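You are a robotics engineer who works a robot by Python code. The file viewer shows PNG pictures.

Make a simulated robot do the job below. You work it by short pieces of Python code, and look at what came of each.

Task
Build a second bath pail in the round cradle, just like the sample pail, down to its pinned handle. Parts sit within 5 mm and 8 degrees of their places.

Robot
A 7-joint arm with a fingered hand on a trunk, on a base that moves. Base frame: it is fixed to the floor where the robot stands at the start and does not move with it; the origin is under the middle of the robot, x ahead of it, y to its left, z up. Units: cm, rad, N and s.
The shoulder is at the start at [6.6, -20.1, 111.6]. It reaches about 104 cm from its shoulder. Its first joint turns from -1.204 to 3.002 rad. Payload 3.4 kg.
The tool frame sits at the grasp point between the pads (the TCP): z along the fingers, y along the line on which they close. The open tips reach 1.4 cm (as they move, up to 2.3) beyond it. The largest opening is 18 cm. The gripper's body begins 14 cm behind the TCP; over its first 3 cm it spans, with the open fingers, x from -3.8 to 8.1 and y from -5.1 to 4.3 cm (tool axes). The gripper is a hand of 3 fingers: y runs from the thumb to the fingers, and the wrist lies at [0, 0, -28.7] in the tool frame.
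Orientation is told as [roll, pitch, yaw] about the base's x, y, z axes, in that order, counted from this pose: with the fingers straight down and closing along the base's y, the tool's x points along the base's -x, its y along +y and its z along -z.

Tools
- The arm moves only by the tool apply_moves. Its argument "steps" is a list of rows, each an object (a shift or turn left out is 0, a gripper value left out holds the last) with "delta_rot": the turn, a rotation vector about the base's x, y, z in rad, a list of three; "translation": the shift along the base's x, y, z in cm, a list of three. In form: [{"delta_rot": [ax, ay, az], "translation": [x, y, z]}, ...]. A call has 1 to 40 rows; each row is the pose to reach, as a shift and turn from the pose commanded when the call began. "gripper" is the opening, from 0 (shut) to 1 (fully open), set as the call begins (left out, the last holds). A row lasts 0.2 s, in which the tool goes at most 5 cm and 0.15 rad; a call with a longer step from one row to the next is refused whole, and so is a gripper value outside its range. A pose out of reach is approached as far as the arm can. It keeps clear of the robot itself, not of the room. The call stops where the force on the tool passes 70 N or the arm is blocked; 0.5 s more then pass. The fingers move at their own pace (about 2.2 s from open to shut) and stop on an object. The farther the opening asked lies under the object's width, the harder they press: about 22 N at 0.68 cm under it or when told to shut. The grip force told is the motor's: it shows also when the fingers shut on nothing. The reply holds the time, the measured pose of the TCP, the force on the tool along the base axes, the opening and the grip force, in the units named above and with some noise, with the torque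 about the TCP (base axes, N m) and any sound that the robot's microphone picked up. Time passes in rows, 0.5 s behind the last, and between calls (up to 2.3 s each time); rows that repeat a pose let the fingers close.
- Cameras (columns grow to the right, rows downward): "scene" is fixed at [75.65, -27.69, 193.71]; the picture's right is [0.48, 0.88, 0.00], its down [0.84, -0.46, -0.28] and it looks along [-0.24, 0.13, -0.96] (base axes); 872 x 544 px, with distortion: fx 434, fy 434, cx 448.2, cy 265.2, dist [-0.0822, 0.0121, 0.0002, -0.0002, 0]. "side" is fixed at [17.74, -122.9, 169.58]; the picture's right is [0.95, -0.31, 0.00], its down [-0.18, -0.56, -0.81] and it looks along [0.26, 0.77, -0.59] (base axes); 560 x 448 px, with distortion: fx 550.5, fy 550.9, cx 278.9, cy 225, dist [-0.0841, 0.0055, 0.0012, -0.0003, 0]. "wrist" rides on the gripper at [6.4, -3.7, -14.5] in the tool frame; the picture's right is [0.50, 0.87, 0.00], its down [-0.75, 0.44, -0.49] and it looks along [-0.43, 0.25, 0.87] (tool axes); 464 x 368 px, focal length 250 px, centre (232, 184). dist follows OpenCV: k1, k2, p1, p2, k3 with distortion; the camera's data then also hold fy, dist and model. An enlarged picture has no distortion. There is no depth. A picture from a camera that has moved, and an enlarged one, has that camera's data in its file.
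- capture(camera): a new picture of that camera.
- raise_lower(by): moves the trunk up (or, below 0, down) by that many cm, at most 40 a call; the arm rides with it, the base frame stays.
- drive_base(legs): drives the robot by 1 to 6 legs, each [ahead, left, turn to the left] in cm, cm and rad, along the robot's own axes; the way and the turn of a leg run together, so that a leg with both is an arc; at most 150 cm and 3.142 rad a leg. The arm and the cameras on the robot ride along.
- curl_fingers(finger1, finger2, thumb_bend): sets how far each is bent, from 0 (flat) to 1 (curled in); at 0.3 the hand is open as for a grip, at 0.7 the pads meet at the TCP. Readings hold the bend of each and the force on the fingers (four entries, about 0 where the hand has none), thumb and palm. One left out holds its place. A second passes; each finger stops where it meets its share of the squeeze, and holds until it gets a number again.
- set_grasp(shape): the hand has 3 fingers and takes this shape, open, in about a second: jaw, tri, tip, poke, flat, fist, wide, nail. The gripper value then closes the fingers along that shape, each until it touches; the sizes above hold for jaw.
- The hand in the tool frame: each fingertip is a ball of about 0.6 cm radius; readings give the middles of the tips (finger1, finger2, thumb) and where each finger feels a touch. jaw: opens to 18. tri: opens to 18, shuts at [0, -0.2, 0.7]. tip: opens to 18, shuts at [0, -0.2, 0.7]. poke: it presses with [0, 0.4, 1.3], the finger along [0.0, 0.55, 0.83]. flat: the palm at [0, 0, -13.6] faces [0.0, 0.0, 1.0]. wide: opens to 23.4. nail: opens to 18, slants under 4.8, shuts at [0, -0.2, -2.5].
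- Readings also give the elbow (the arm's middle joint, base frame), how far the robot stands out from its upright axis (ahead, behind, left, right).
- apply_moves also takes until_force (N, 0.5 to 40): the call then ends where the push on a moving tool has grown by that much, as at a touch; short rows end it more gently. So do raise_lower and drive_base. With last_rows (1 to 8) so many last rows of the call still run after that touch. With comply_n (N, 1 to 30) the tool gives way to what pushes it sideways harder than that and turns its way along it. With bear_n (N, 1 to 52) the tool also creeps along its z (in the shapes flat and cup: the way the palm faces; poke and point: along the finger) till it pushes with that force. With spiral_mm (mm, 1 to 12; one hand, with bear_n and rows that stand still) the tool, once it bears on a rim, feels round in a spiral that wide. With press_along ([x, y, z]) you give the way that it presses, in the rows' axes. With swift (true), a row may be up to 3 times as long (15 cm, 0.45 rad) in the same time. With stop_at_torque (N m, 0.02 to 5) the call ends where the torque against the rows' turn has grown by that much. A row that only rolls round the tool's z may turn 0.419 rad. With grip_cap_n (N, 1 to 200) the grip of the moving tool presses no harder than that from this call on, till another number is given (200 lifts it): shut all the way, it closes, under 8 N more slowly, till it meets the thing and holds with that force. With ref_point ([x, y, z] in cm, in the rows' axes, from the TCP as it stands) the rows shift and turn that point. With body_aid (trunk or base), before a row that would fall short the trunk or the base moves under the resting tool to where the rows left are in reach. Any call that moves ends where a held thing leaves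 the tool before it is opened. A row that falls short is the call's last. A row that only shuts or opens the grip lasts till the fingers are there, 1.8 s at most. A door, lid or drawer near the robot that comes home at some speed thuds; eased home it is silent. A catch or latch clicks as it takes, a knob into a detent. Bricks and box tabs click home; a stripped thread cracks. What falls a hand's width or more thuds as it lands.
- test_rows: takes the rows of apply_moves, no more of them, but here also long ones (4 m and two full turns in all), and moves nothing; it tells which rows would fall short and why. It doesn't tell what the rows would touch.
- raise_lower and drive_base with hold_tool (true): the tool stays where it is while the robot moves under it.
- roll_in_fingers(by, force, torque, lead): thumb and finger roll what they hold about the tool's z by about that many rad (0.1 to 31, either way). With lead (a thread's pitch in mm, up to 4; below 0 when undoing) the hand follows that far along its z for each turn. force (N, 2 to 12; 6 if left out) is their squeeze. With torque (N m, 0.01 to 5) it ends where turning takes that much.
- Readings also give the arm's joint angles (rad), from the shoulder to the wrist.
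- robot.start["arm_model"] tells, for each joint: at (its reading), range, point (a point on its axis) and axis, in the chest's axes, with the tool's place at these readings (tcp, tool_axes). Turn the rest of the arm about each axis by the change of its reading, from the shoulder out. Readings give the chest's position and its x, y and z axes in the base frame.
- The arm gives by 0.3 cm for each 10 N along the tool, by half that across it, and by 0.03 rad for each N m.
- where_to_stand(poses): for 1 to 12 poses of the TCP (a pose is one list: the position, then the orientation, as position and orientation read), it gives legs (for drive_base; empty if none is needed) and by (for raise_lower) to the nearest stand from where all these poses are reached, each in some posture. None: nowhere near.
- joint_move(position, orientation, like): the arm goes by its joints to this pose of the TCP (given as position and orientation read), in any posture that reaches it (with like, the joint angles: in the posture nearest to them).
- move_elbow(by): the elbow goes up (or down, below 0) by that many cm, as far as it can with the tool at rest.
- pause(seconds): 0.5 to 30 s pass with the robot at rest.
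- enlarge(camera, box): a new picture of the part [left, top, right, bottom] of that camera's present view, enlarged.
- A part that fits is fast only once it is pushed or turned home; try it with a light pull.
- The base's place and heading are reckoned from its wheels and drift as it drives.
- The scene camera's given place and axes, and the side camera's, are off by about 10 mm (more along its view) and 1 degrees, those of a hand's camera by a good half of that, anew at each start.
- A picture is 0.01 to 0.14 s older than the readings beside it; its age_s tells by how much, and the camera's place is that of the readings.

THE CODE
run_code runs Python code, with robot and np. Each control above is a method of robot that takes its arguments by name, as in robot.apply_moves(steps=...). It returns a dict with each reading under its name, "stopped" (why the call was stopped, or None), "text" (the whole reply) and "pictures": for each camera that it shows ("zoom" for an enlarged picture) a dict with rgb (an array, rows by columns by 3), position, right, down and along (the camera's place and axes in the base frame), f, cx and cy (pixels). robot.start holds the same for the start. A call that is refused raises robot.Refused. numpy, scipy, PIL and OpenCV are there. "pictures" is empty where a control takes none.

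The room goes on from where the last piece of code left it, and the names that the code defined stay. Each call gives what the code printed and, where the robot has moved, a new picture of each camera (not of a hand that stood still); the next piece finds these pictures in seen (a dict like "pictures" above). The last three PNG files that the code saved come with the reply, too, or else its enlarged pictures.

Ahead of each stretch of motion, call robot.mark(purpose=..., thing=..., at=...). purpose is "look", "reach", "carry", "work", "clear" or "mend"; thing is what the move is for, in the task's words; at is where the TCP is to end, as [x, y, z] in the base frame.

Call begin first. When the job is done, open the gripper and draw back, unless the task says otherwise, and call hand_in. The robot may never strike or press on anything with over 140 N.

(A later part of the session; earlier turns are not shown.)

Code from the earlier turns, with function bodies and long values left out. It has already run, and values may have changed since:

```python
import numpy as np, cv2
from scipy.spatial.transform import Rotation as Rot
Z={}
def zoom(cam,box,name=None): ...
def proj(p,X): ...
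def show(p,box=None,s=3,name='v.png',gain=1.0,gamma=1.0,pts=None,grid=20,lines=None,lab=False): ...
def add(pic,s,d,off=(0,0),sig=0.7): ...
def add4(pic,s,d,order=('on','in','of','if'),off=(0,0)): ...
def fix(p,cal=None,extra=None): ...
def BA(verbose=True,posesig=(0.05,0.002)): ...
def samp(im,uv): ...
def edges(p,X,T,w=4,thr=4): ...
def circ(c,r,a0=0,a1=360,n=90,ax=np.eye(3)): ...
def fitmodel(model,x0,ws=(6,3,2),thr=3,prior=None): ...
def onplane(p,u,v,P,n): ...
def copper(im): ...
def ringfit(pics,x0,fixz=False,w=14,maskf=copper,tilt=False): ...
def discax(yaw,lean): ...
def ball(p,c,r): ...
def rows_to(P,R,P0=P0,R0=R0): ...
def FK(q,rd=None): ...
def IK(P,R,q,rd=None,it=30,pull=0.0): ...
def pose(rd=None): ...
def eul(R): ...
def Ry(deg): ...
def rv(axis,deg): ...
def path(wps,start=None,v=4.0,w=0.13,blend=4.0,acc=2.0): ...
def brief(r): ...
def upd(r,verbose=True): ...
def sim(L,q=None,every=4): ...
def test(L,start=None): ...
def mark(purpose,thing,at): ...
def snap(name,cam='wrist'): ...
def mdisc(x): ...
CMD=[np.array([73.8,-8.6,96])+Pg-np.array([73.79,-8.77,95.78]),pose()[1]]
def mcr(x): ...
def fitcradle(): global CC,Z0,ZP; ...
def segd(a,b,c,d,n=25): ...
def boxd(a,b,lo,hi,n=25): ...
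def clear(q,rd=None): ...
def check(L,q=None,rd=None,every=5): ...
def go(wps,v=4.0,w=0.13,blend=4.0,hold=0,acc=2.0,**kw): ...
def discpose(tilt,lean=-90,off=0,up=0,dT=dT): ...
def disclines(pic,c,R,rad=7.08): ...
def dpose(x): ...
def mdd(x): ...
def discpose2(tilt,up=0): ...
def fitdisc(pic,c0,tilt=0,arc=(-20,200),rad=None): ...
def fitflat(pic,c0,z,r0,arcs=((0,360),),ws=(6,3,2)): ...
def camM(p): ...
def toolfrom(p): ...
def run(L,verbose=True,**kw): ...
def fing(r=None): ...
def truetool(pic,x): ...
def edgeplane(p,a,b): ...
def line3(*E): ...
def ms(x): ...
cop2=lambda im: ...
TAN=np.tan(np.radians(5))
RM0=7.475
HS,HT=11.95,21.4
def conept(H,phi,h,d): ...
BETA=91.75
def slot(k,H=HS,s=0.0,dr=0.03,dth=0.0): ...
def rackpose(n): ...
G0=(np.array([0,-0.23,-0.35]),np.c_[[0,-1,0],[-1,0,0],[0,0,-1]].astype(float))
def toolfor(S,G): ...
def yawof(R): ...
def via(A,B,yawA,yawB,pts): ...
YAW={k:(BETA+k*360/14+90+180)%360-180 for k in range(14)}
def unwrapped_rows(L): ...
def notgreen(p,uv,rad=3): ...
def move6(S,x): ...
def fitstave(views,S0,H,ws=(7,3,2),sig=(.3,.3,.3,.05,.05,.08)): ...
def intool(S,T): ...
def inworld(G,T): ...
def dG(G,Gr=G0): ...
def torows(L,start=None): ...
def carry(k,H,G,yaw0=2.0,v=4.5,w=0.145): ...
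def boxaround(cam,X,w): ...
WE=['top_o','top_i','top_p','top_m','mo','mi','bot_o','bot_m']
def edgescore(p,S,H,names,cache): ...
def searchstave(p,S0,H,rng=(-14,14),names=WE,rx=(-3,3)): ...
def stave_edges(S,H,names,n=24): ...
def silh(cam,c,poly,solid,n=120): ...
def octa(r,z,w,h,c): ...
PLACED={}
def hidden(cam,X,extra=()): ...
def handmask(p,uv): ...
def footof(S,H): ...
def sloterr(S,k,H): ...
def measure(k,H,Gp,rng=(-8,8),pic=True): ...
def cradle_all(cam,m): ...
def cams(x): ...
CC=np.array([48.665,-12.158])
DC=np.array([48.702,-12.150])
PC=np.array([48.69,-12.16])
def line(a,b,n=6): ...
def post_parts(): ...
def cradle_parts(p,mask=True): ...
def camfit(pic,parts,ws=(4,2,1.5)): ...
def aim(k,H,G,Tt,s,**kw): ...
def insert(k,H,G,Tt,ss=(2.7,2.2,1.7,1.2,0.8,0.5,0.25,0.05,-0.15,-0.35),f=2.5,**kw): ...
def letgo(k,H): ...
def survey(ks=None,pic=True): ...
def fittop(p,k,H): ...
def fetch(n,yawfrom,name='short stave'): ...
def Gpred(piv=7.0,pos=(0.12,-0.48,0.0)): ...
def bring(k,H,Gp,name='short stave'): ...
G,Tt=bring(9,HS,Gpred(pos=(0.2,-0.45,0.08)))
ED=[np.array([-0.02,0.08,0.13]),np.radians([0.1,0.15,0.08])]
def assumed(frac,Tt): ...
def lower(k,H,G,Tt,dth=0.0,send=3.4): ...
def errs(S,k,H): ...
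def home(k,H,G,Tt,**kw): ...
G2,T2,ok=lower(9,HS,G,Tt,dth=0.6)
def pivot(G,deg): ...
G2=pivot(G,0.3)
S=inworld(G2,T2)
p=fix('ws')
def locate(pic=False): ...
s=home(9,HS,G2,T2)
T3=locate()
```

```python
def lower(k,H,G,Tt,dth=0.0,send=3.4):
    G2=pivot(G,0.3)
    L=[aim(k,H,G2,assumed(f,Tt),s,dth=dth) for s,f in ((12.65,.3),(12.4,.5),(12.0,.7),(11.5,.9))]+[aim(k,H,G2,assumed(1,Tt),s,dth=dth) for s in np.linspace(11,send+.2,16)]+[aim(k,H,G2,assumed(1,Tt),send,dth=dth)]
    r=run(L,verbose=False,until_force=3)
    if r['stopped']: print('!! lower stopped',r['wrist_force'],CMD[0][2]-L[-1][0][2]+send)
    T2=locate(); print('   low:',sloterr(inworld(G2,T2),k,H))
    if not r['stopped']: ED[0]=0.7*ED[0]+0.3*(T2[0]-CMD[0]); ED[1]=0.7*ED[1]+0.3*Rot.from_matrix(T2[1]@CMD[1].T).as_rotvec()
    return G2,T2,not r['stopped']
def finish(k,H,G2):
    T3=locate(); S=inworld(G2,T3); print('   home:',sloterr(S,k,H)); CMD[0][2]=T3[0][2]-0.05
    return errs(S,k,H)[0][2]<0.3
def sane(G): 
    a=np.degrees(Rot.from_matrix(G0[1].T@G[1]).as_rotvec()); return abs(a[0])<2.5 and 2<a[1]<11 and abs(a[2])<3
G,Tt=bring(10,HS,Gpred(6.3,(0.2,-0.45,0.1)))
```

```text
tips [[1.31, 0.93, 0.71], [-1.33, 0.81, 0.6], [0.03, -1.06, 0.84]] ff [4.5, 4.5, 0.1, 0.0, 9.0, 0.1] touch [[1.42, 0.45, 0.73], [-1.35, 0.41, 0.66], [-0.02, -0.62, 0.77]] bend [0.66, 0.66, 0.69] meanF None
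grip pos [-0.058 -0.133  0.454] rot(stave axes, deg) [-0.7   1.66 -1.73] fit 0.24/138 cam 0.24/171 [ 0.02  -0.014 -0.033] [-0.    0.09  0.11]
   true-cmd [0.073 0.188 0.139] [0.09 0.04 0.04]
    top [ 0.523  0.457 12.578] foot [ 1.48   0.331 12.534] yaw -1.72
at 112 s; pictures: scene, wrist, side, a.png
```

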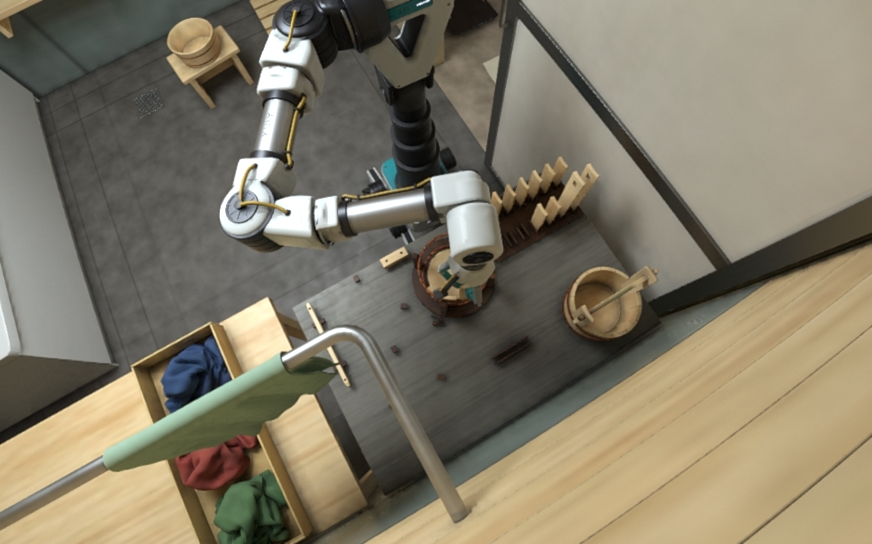

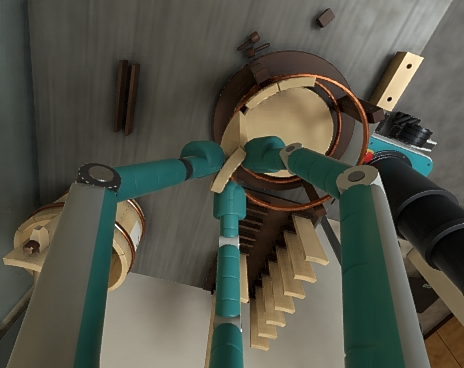

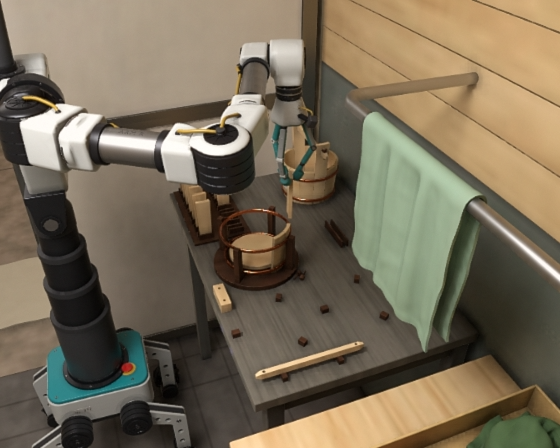

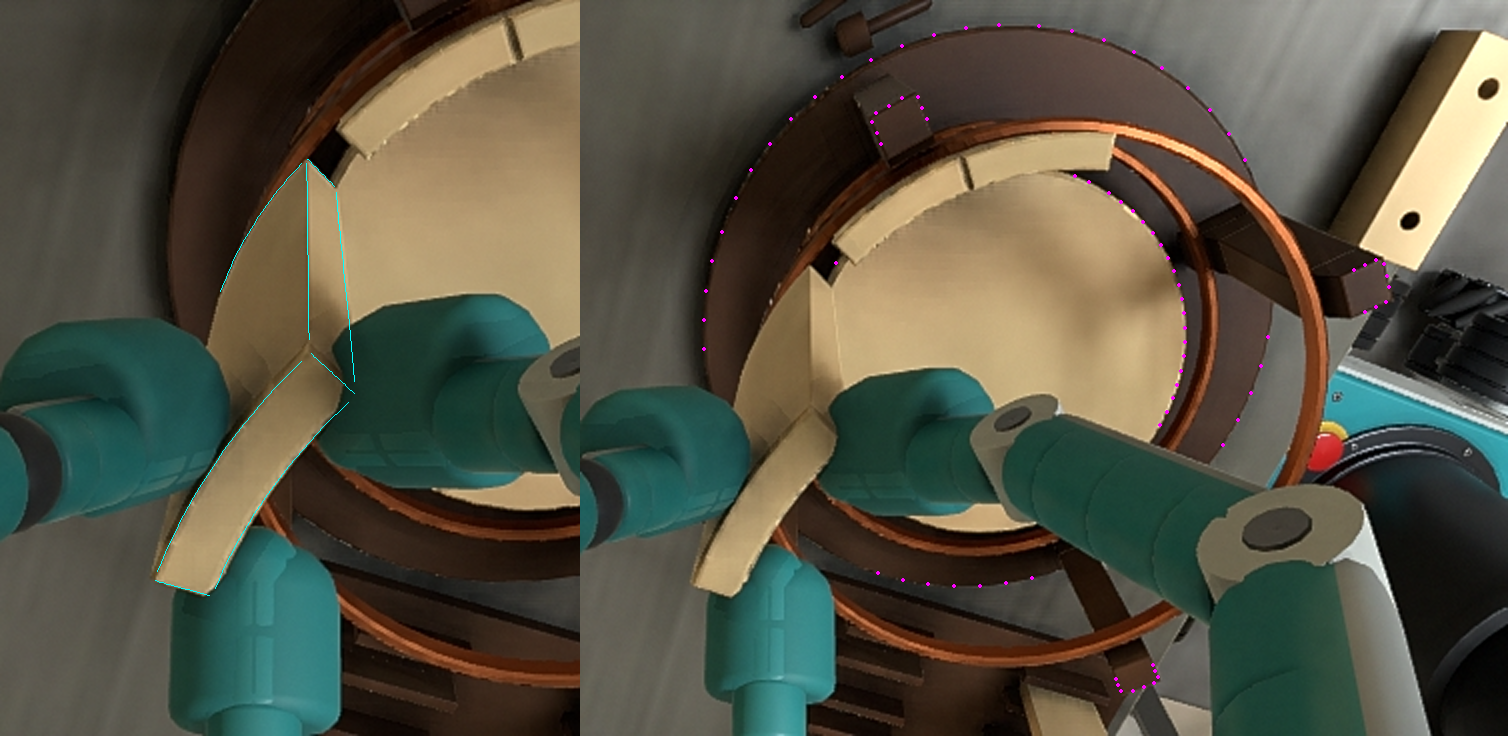

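```python
def lower(k,H,G,Tt,dth=0.0,send=3.4):
    G2=pivot(G,0.25); a=aim(k,H,G2,assumed(.4,Tt),12.6,dth=dth); d=Rot.from_matrix(a[1]@CMD[1].T).as_rotvec(); n=int(np.ceil(np.linalg.norm(d)/0.03))
    L=[(CMD[0]+(a[0]-CMD[0])*j/n,Rot.from_rotvec(d*j/n).as_matrix()@CMD[1]) for j in range(1,n+1)]
    L+=[aim(k,H,G2,assumed(f,Tt),s,dth=dth) for s,f in ((12.35,.6),(12.0,.8),(11.5,.9))]+[aim(k,H,G2,assumed(1,Tt),s,dth=dth) for s in np.linspace(11,send+.2,16)]+[aim(k,H,G2,assumed(1,Tt),send,dth=dth)]
    r=run(L,verbose=False,until_force=3)
    if r['stopped']: print('!! lower stopped',r['wrist_force'],CMD[0][2]-L[-1][0][2]+send)
    T2=locate(); print('   low:',sloterr(inworld(G2,T2),k,H))
    if not r['stopped']: ED[0]=0.7*ED[0]+0.3*(T2[0]-CMD[0]); ED[1]=0.7*ED[1]+0.3*Rot.from_matrix(T2[1]@CMD[1].T).as_rotvec()
    return G2,T2,not r['stopped']
def peek(G2,H,name='c.png'):
    zoom('wrist',[175,80,295,220] if H<15 else [165,50,305,220],'wp'); p=fix('wp')
    show(p,[90,40,380,340],s=2,name=name,gain=1.3,grid=0,lines=[proj(p,X) for X,_ in stave_edges(inworld(G2,toolfrom(Z['wp'])),H,WE)])
G2,T2,ok=lower(10,HS,G,Tt,dth=0.5); peek(G2,HS)
if ok:
    s=home(10,HS,G2,T2)
    if s is not None and finish(10,HS,G2):
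        GP=(np.array([0,-0.36,-0.35]),G0[1])
        letgo(10,HS); print(fetch('B3',YAW[10])); survey()
```

```text
true-cmd [ 0.066  0.133 -0.01 ] [0.2  0.2  0.08] cam 0.22/176
   low: top [0.297 0.143 3.231] foot [0.285 0.16  3.232] yaw 0.53
insert: s=-0.35 F [-1.1, 1.3, 0.8] stop False None
   tips [[1.31, 0.93, 0.71], [-1.33, 0.81, 0.6], [0.03, -1.06, 0.84]] ff [5.1, 4.5, 0.0, 0.0, 8.8, 0.1] touch [[1.34, 0.37, 0.72], [-1.3, 0.37, 0.73], [-0.05, -0.52, 0.8]] bend [0.66, 0.66, 0.69] meanF None
   true-cmd [-0.068 -0.023  0.07 ] [-0.15  0.06  0.04] cam 0.23/169
   home: top [-0.091 -0.182 -0.27 ] foot [-0.05  -0.248 -0.273] yaw -0.06
   tips [[1.39, 0.97, 0.71], [-1.32, 0.89, 0.75], [0.05, -1.0, 0.79]] ff [3.5, 3.9, 0.1, 0.1, 7.5, 0.1] touch [[1.38, 0.55, 0.69], [-1.46, 0.49, 0.65], [0.02, -0.63, 0.71]] bend [0.66, 0.66, 0.68] meanF [-0.15, 0.01, -0.28]
True
  k 8 top [ 0.096 -0.     0.051]  0.21/72
  k 9 top [ 0.056 -0.096  0.054]  0.30/91
  k 10 top [ 0.075 -0.159  0.052]  0.24/85
at 126 s; pictures: scene, wrist, side, c.png, b.png
```

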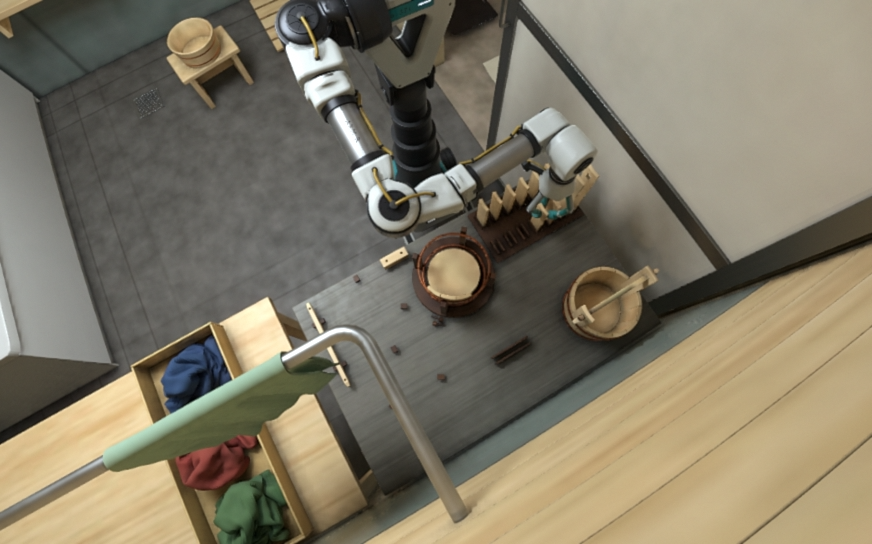

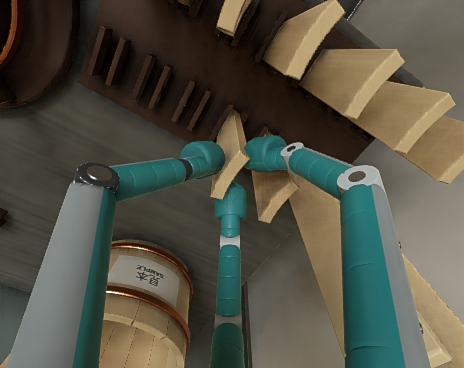

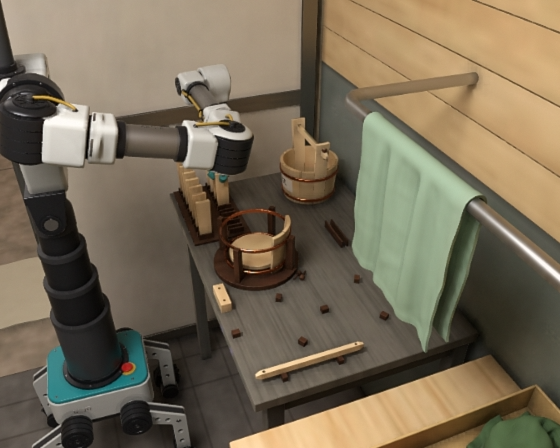

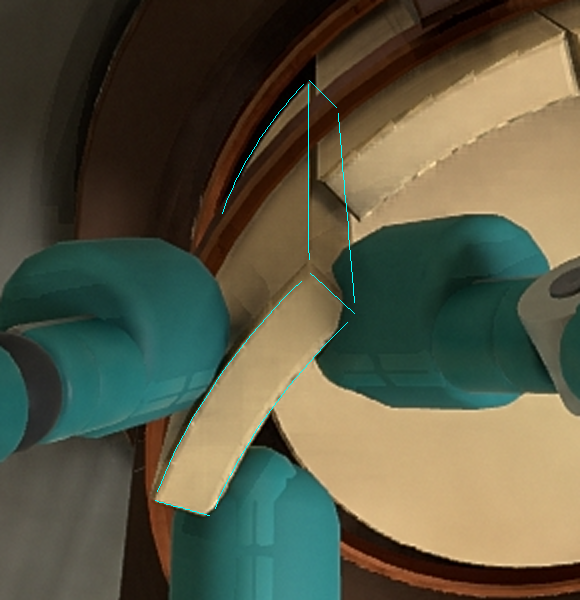

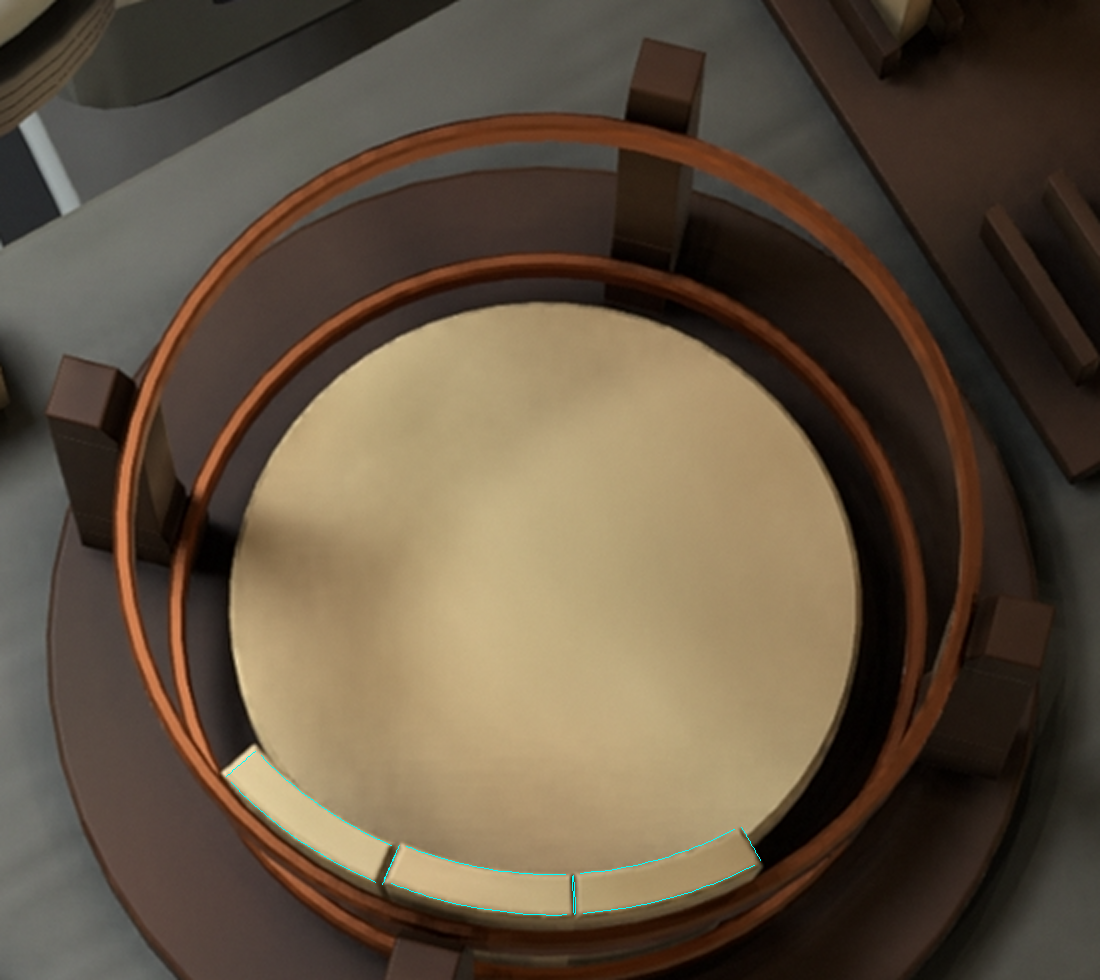

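```python
TOP=['top_o','top_i','top_p','top_m']; TANG={}
def fittop(p,k,H):
    cache={}; best=max(((edgescore(p,slot(k,H,s=0.05,dr=dr,dth=a),H,TOP,cache),dr,a) for a in np.arange(-3,3.01,.25) for dr in np.arange(-.15,.3,.05)))
    return fitstave([(p,TOP,1)],slot(k,H,s=0.05,dr=best[1],dth=best[2]),H,ws=(2.5,2),sig=(.3,.3,.003,.0005,.0005,.03))
def survey(pic=True):
    zoom('scene',[380,222,525,312],'sv'); p=fix('sv'); out=[]; s=''
    for k in sorted(PLACED):
        H=PLACED[k]; S,e,n=fittop(p,k,H); out.append((S,H)); t=errs(S,k,H)[0]; TANG[k]=t[1]; s+=' k%d r%+.2f t%+.2f |'%(k,t[0],t[1])
    print(s)
    m=lambda x:[('sv',*(lambda X,T:(X[~hidden(p['position'],X)],T[~hidden(p['position'],X)]))(*silh(p['position'],x,[(7.06,ZP+.1),(7.06,ZP+1.08),(6.96,ZP+1.18),(6.96,ZP)],True)[0]))]
    X,T=silh(p['position'],DC,[(7.06,ZP+.1),(7.06,ZP+1.08),(6.96,ZP+1.18),(6.96,ZP)],True)[0]; ok=~hidden(p['position'],X)
    if ok.sum()>15:
        x,e,n=fitmodel(lambda x:[('sv',X[ok]+np.r_[x,0],T[ok])],[0,0],ws=(3,2),prior=[.3,.3]); print('  bottom moved',x,n)
    if pic: show(p,[170,10,720,500],s=1.6,name='b.png',grid=0,lines=[proj(p,X) for S,H in out for X,_ in stave_edges(S,H,TOP)])
survey()
ED[0]=np.array([0.0,0.06,0.07]); ED[1]=np.radians([0.05,0.15,0.05])
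def stroke(k,H,G,Tt,tg=0.0,f=3,dr=0.05):
    dth=np.degrees(tg/8.3); G2=pivot(G,0.25); a=aim(k,H,G2,assumed(.4,Tt),12.6,dth=dth,dr=dr); d=Rot.from_matrix(a[1]@CMD[1].T).as_rotvec(); n=int(np.ceil(max(np.linalg.norm(d)/0.03,np.linalg.norm(a[0]-CMD[0])/0.4)))
    L=[(CMD[0]+(a[0]-CMD[0])*j/n,Rot.from_rotvec(d*j/n).as_matrix()@CMD[1]) for j in range(1,n+1)]
    L+=[aim(k,H,G2,assumed(f_,Tt),s,dth=dth,dr=dr) for s,f_ in ((12.35,.6),(12.0,.8),(11.5,.9))]
    L+=[aim(k,H,G2,assumed(1,Tt),s,dth=dth,dr=dr) for s in list(np.arange(11,1.4,-0.5))+[1.05,0.7,0.4,0.15,-0.05,-0.25]]
    z0=aim(k,H,G2,assumed(1,Tt),0)[0][2]
    r=run(L,verbose=False,until_force=f); print('stroke: s=%.2f'%(CMD[0][2]-z0),'F',r['wrist_force'],'stop',bool(r['stopped']),r.get('sound')); fing()
    return G2
G,Tt=bring(11,HS,Gpred(3.5,(0.05,-0.3,-0.1)))
```

```text
k8 r+0.10 t-0.18 | k9 r+0.06 t-0.10 | k10 r+0.07 t-0.25 |
  bottom moved [ 0.002 -0.005] 85
   tips [[1.3, 0.77, 0.73], [-1.35, 0.81, 0.67], [-0.04, -1.09, 0.65]] ff [4.0, 4.4, 0.0, 0.0, 8.6, 0.1] touch [[1.39, 0.36, 0.78], [-1.37, 0.34, 0.73], [-0.01, -0.64, 0.74]] bend [0.66, 0.66, 0.68] meanF None
grip pos [ 0.035 -0.201 -0.409] rot(stave axes, deg) [ 0.74 -2.11 -0.1 ] fit 0.23/146 cam 0.24/161 [-0.01  -0.022  0.049] [-0.01  0.04 -0.01]
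   true-cmd [ 0.078  0.041 -0.077] [0.1  0.18 0.07]
    top [ 0.794  0.035 13.034] foot [ 1.936  0.219 12.99 ] yaw -0.01
at 130 s; pictures: scene, wrist, side, b.png, a.png
```

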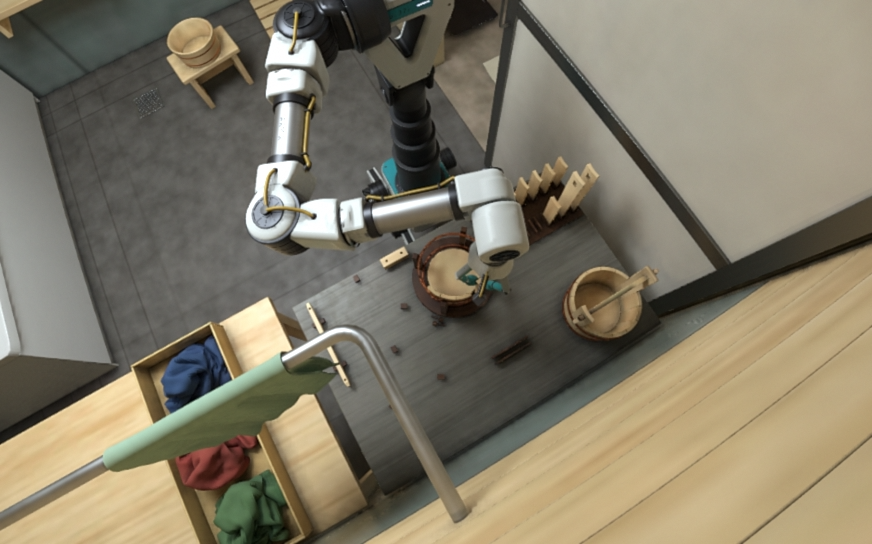

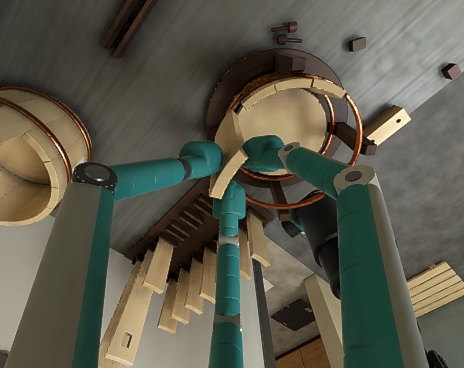

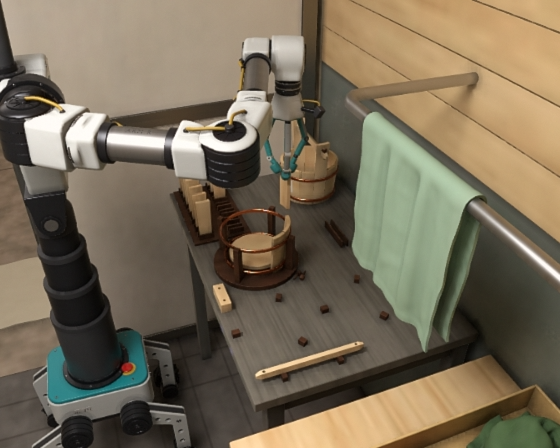

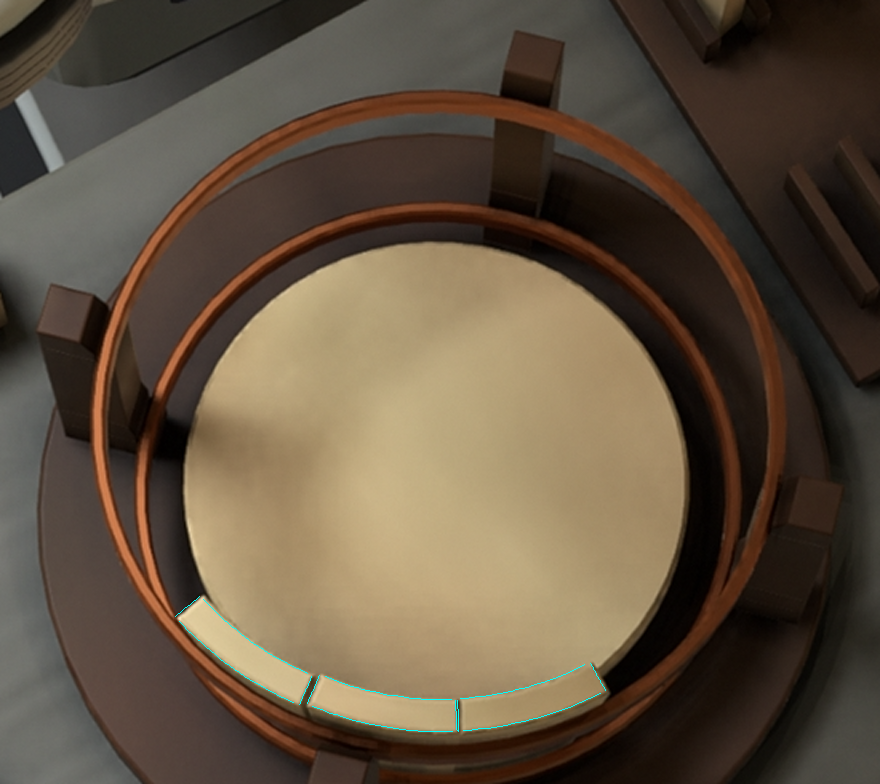

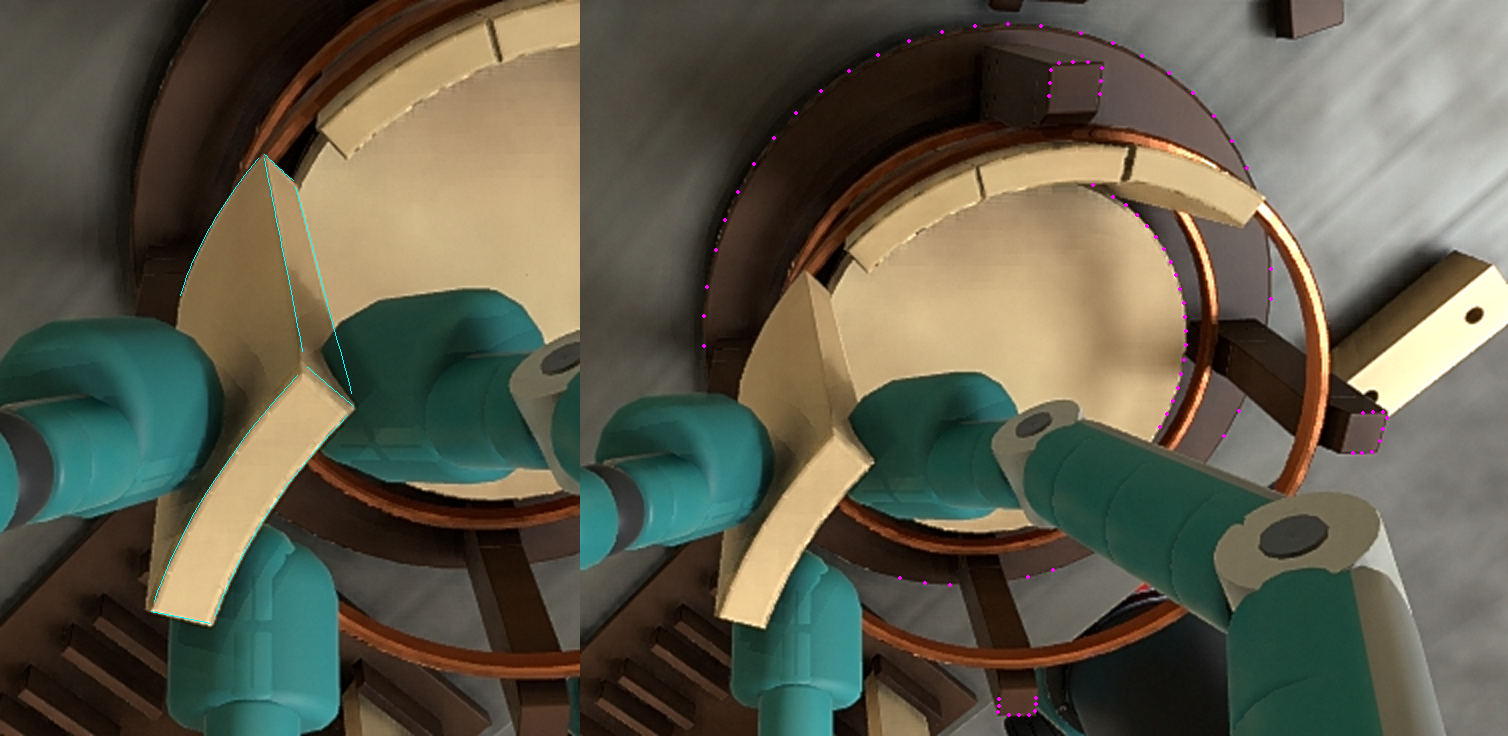

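```python
import inspect
G2=stroke(11,HS,G,Tt,tg=-0.1)
ok=finish(11,HS,G2); print(ok)
if ok:
    letgo(11,HS); print(fetch('B4',YAW[11])); survey()
```

```text
stroke: s=0.04 F [-0.4, 0.1, 0.7] stop True None
   tips [[1.3, 0.77, 0.73], [-1.35, 0.81, 0.67], [-0.04, -1.09, 0.65]] ff [4.6, 4.5, 0.1, 0.1, 8.9, 0.0] touch [[1.23, 0.44, 0.82], [-1.28, 0.31, 0.72], [-0.02, -0.74, 0.63]] bend [0.66, 0.66, 0.68] meanF None
   true-cmd [ 0.073 -0.016  0.005] [-0.05  0.15  0.12] cam 0.23/190
   home: top [ 0.103 -0.194 -0.028] foot [ 0.098 -0.205 -0.027] yaw -0.62
True
   tips [[1.3, 0.86, 0.72], [-1.31, 0.87, 0.68], [0.01, -0.96, 0.64]] ff [3.6, 3.6, 0.0, 0.0, 7.3, 0.1] touch [[1.42, 0.55, 0.78], [-1.42, 0.59, 0.68], [0.0, -0.66, 0.77]] bend [0.66, 0.66, 0.69] meanF [-0.22, -0.11, -0.11]
True
 k8 r+0.10 t-0.20 | k9 r+0.09 t-0.31 | k10 r+0.12 t-0.25 | k11 r+0.13 t-0.20 |
  bottom moved [-0.008 -0.007] 77
at 144 s; pictures: scene, wrist, side, b.png
```

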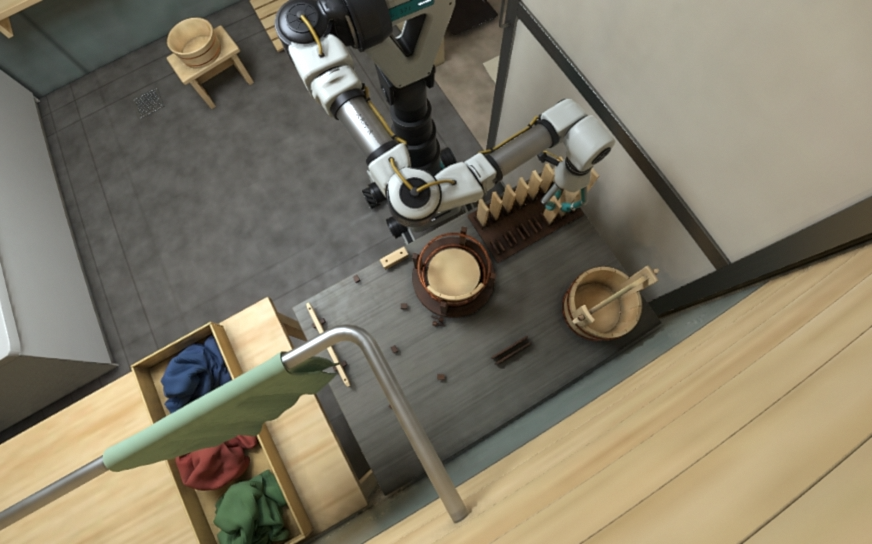

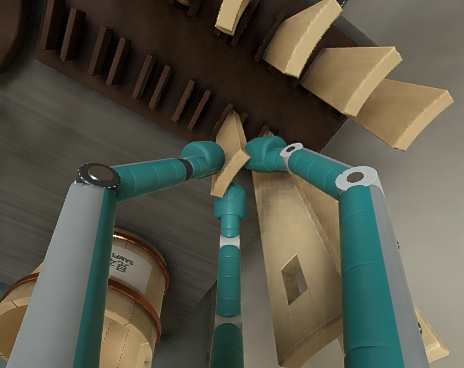

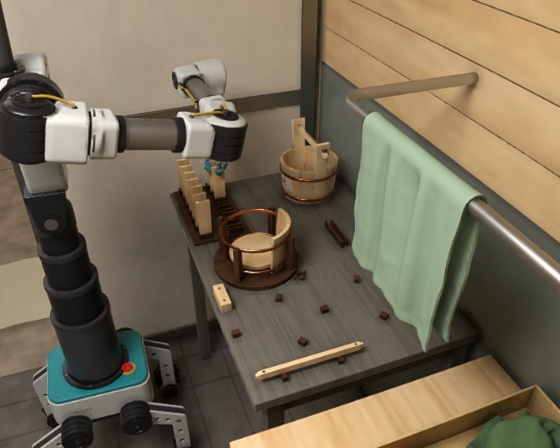

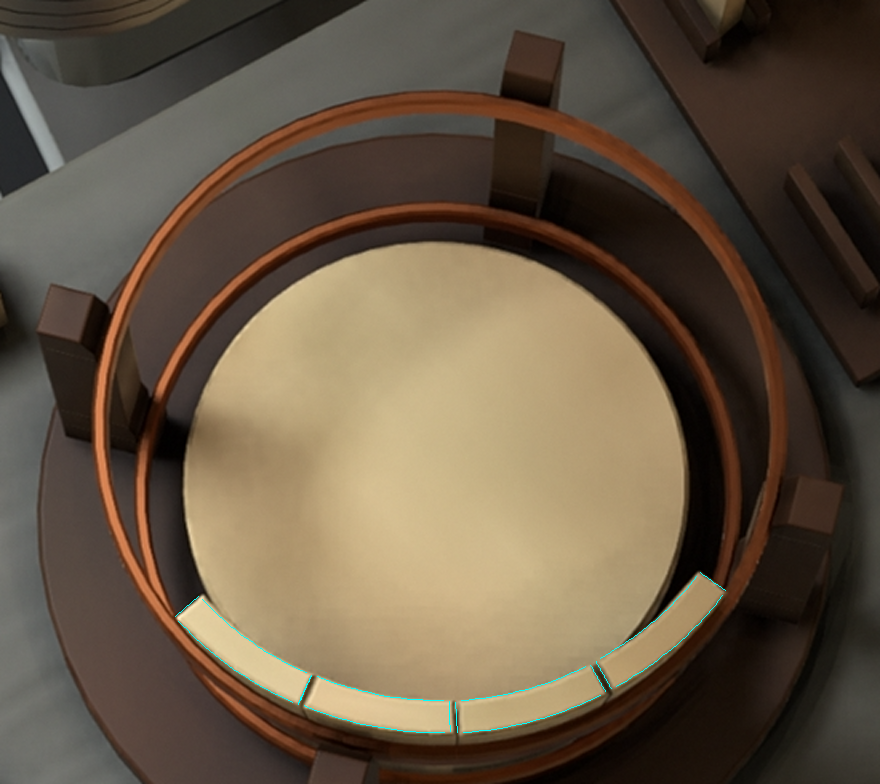

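```python
G,Tt=bring(12,HS,Gpred(2.0,(0.05,-0.42,-0.4)))
```

```text
tips [[1.31, 0.8, 0.71], [-1.3, 0.73, 0.76], [0.01, -0.96, 0.64]] ff [4.2, 4.2, 0.0, 0.0, 8.4, 0.0] touch [[1.45, 0.4, 0.72], [-1.45, 0.45, 0.73], [-0.03, -0.7, 0.8]] bend [0.66, 0.66, 0.68] meanF None
grip pos [ 0.09  -0.164 -0.281] rot(stave axes, deg) [ 1.01 -1.56 -0.84] fit 0.26/149 cam 0.23/144 [ 0.004 -0.082  0.097] [-0.06  0.06 -0.05]
   true-cmd [-0.017 -0.01   0.108] [ 0.03  0.04 -0.02]
    top [ 0.517 -0.037 12.803] foot [ 1.259  0.182 12.763] yaw -0.84
at 149 s; pictures: scene, wrist, side, a.png
```

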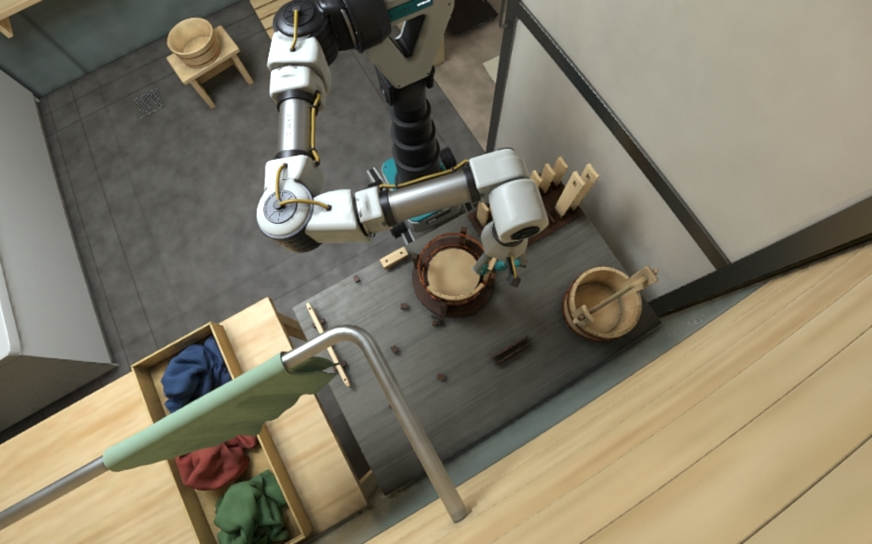

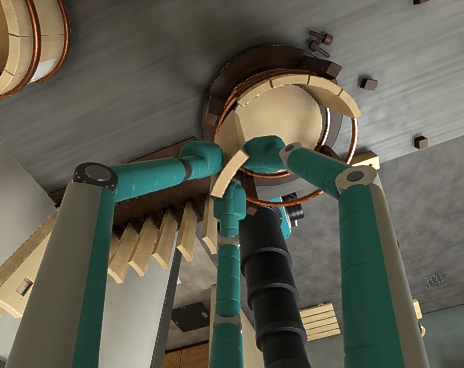

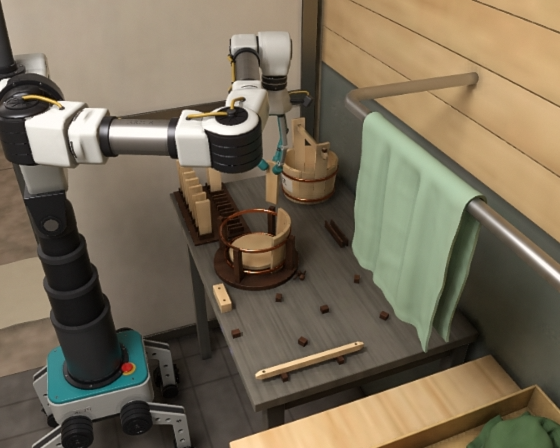

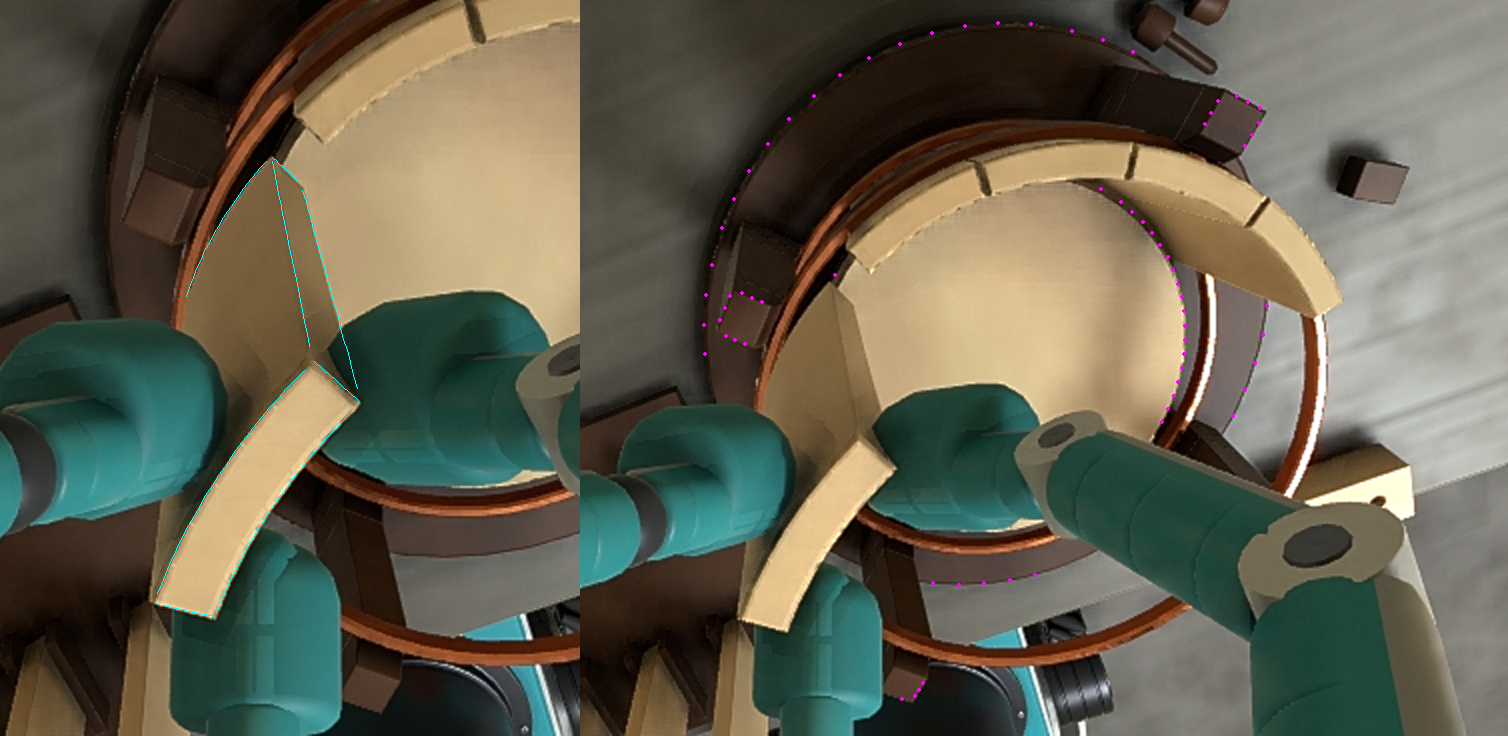

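```python
G2=stroke(12,HS,G,Tt,tg=-0.1)
ok=finish(12,HS,G2); print(ok)
if ok:
    letgo(12,HS); print(fetch('A0',YAW[12])); survey()
```

```text
stroke: s=-0.25 F [-0.5, 0.0, 2.6] stop False None
   tips [[1.31, 0.8, 0.71], [-1.3, 0.73, 0.76], [0.01, -0.96, 0.64]] ff [4.5, 4.6, 0.1, 0.1, 8.7, 0.1] touch [[1.41, 0.39, 0.63], [-1.31, 0.37, 0.76], [-0.02, -0.56, 0.69]] bend [0.66, 0.66, 0.68] meanF None
   true-cmd [0.02  0.056 0.259] [-0.07  0.11 -0.06] cam 0.22/166
   home: top [ 0.047 -0.119 -0.061] foot [ 0.038 -0.131 -0.061] yaw -0.80
True
   tips [[1.43, 0.73, 0.77], [-1.22, 0.73, 0.76], [-0.04, -1.21, 0.9]] ff [2.1, 2.1, 0.0, 0.1, 4.2, 0.0] touch [[1.37, 0.26, 0.82], [-1.37, 0.31, 0.63], [-0.07, -0.81, 0.84]] bend [0.66, 0.66, 0.68] meanF [-0.17, 0.15, 0.33]
True
 k8 r+0.15 t-0.20 | k9 r+0.09 t-0.31 | k10 r+0.11 t-0.26 | k11 r+0.15 t-0.20 | k12 r+0.11 t-0.01 |
  bottom moved [-0.008 -0.006] 75
at 163 s; pictures: scene, wrist, side, b.png
```

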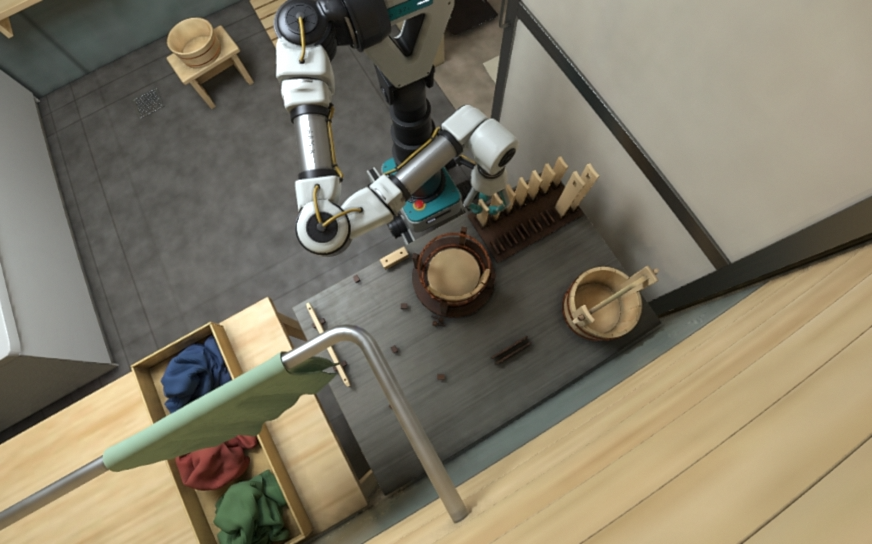

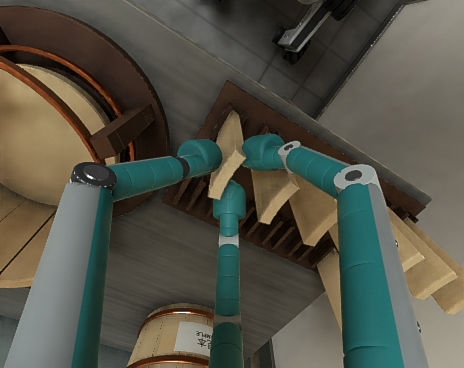

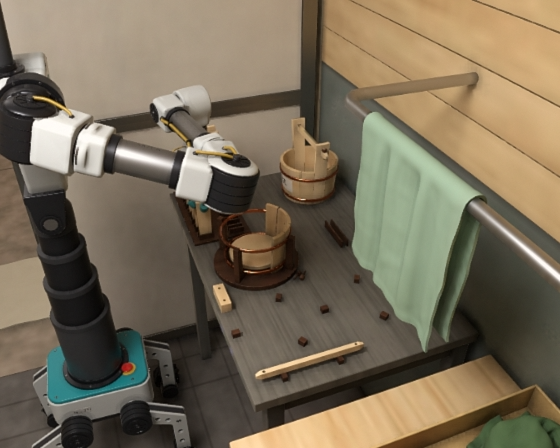

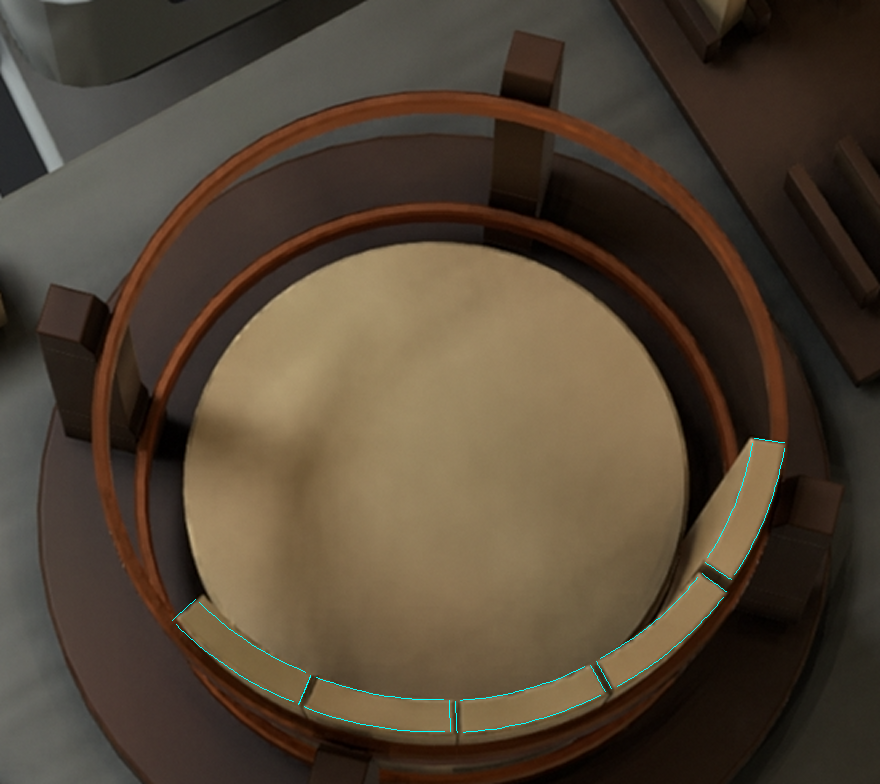

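```python
G,Tt=bring(13,HS,Gpred(0.5,(0.05,-0.3,-0.35)))
```

```text
tips [[1.29, 0.59, 0.79], [-1.34, 0.65, 0.68], [0.0, -1.26, 0.81]] ff [2.4, 2.2, 0.1, 0.0, 4.6, 0.0] touch [[1.32, 0.05, 0.81], [-1.38, 0.13, 0.64], [0.01, -0.94, 0.82]] bend [0.66, 0.66, 0.68] meanF None
grip pos [-0.125 -0.438 -0.372] rot(stave axes, deg) [ 0.56  0.61 -0.07] fit 0.27/148 cam 0.25/152 [0.076 0.045 0.13 ] [-0.04  0.09 -0.11]
   true-cmd [ 0.003  0.008 -0.043] [ 0.    0.16 -0.13]
    top [ 0.946  0.173 12.769] foot [ 0.91   0.323 12.773] yaw -0.18
at 168 s; pictures: scene, wrist, side, a.png
```

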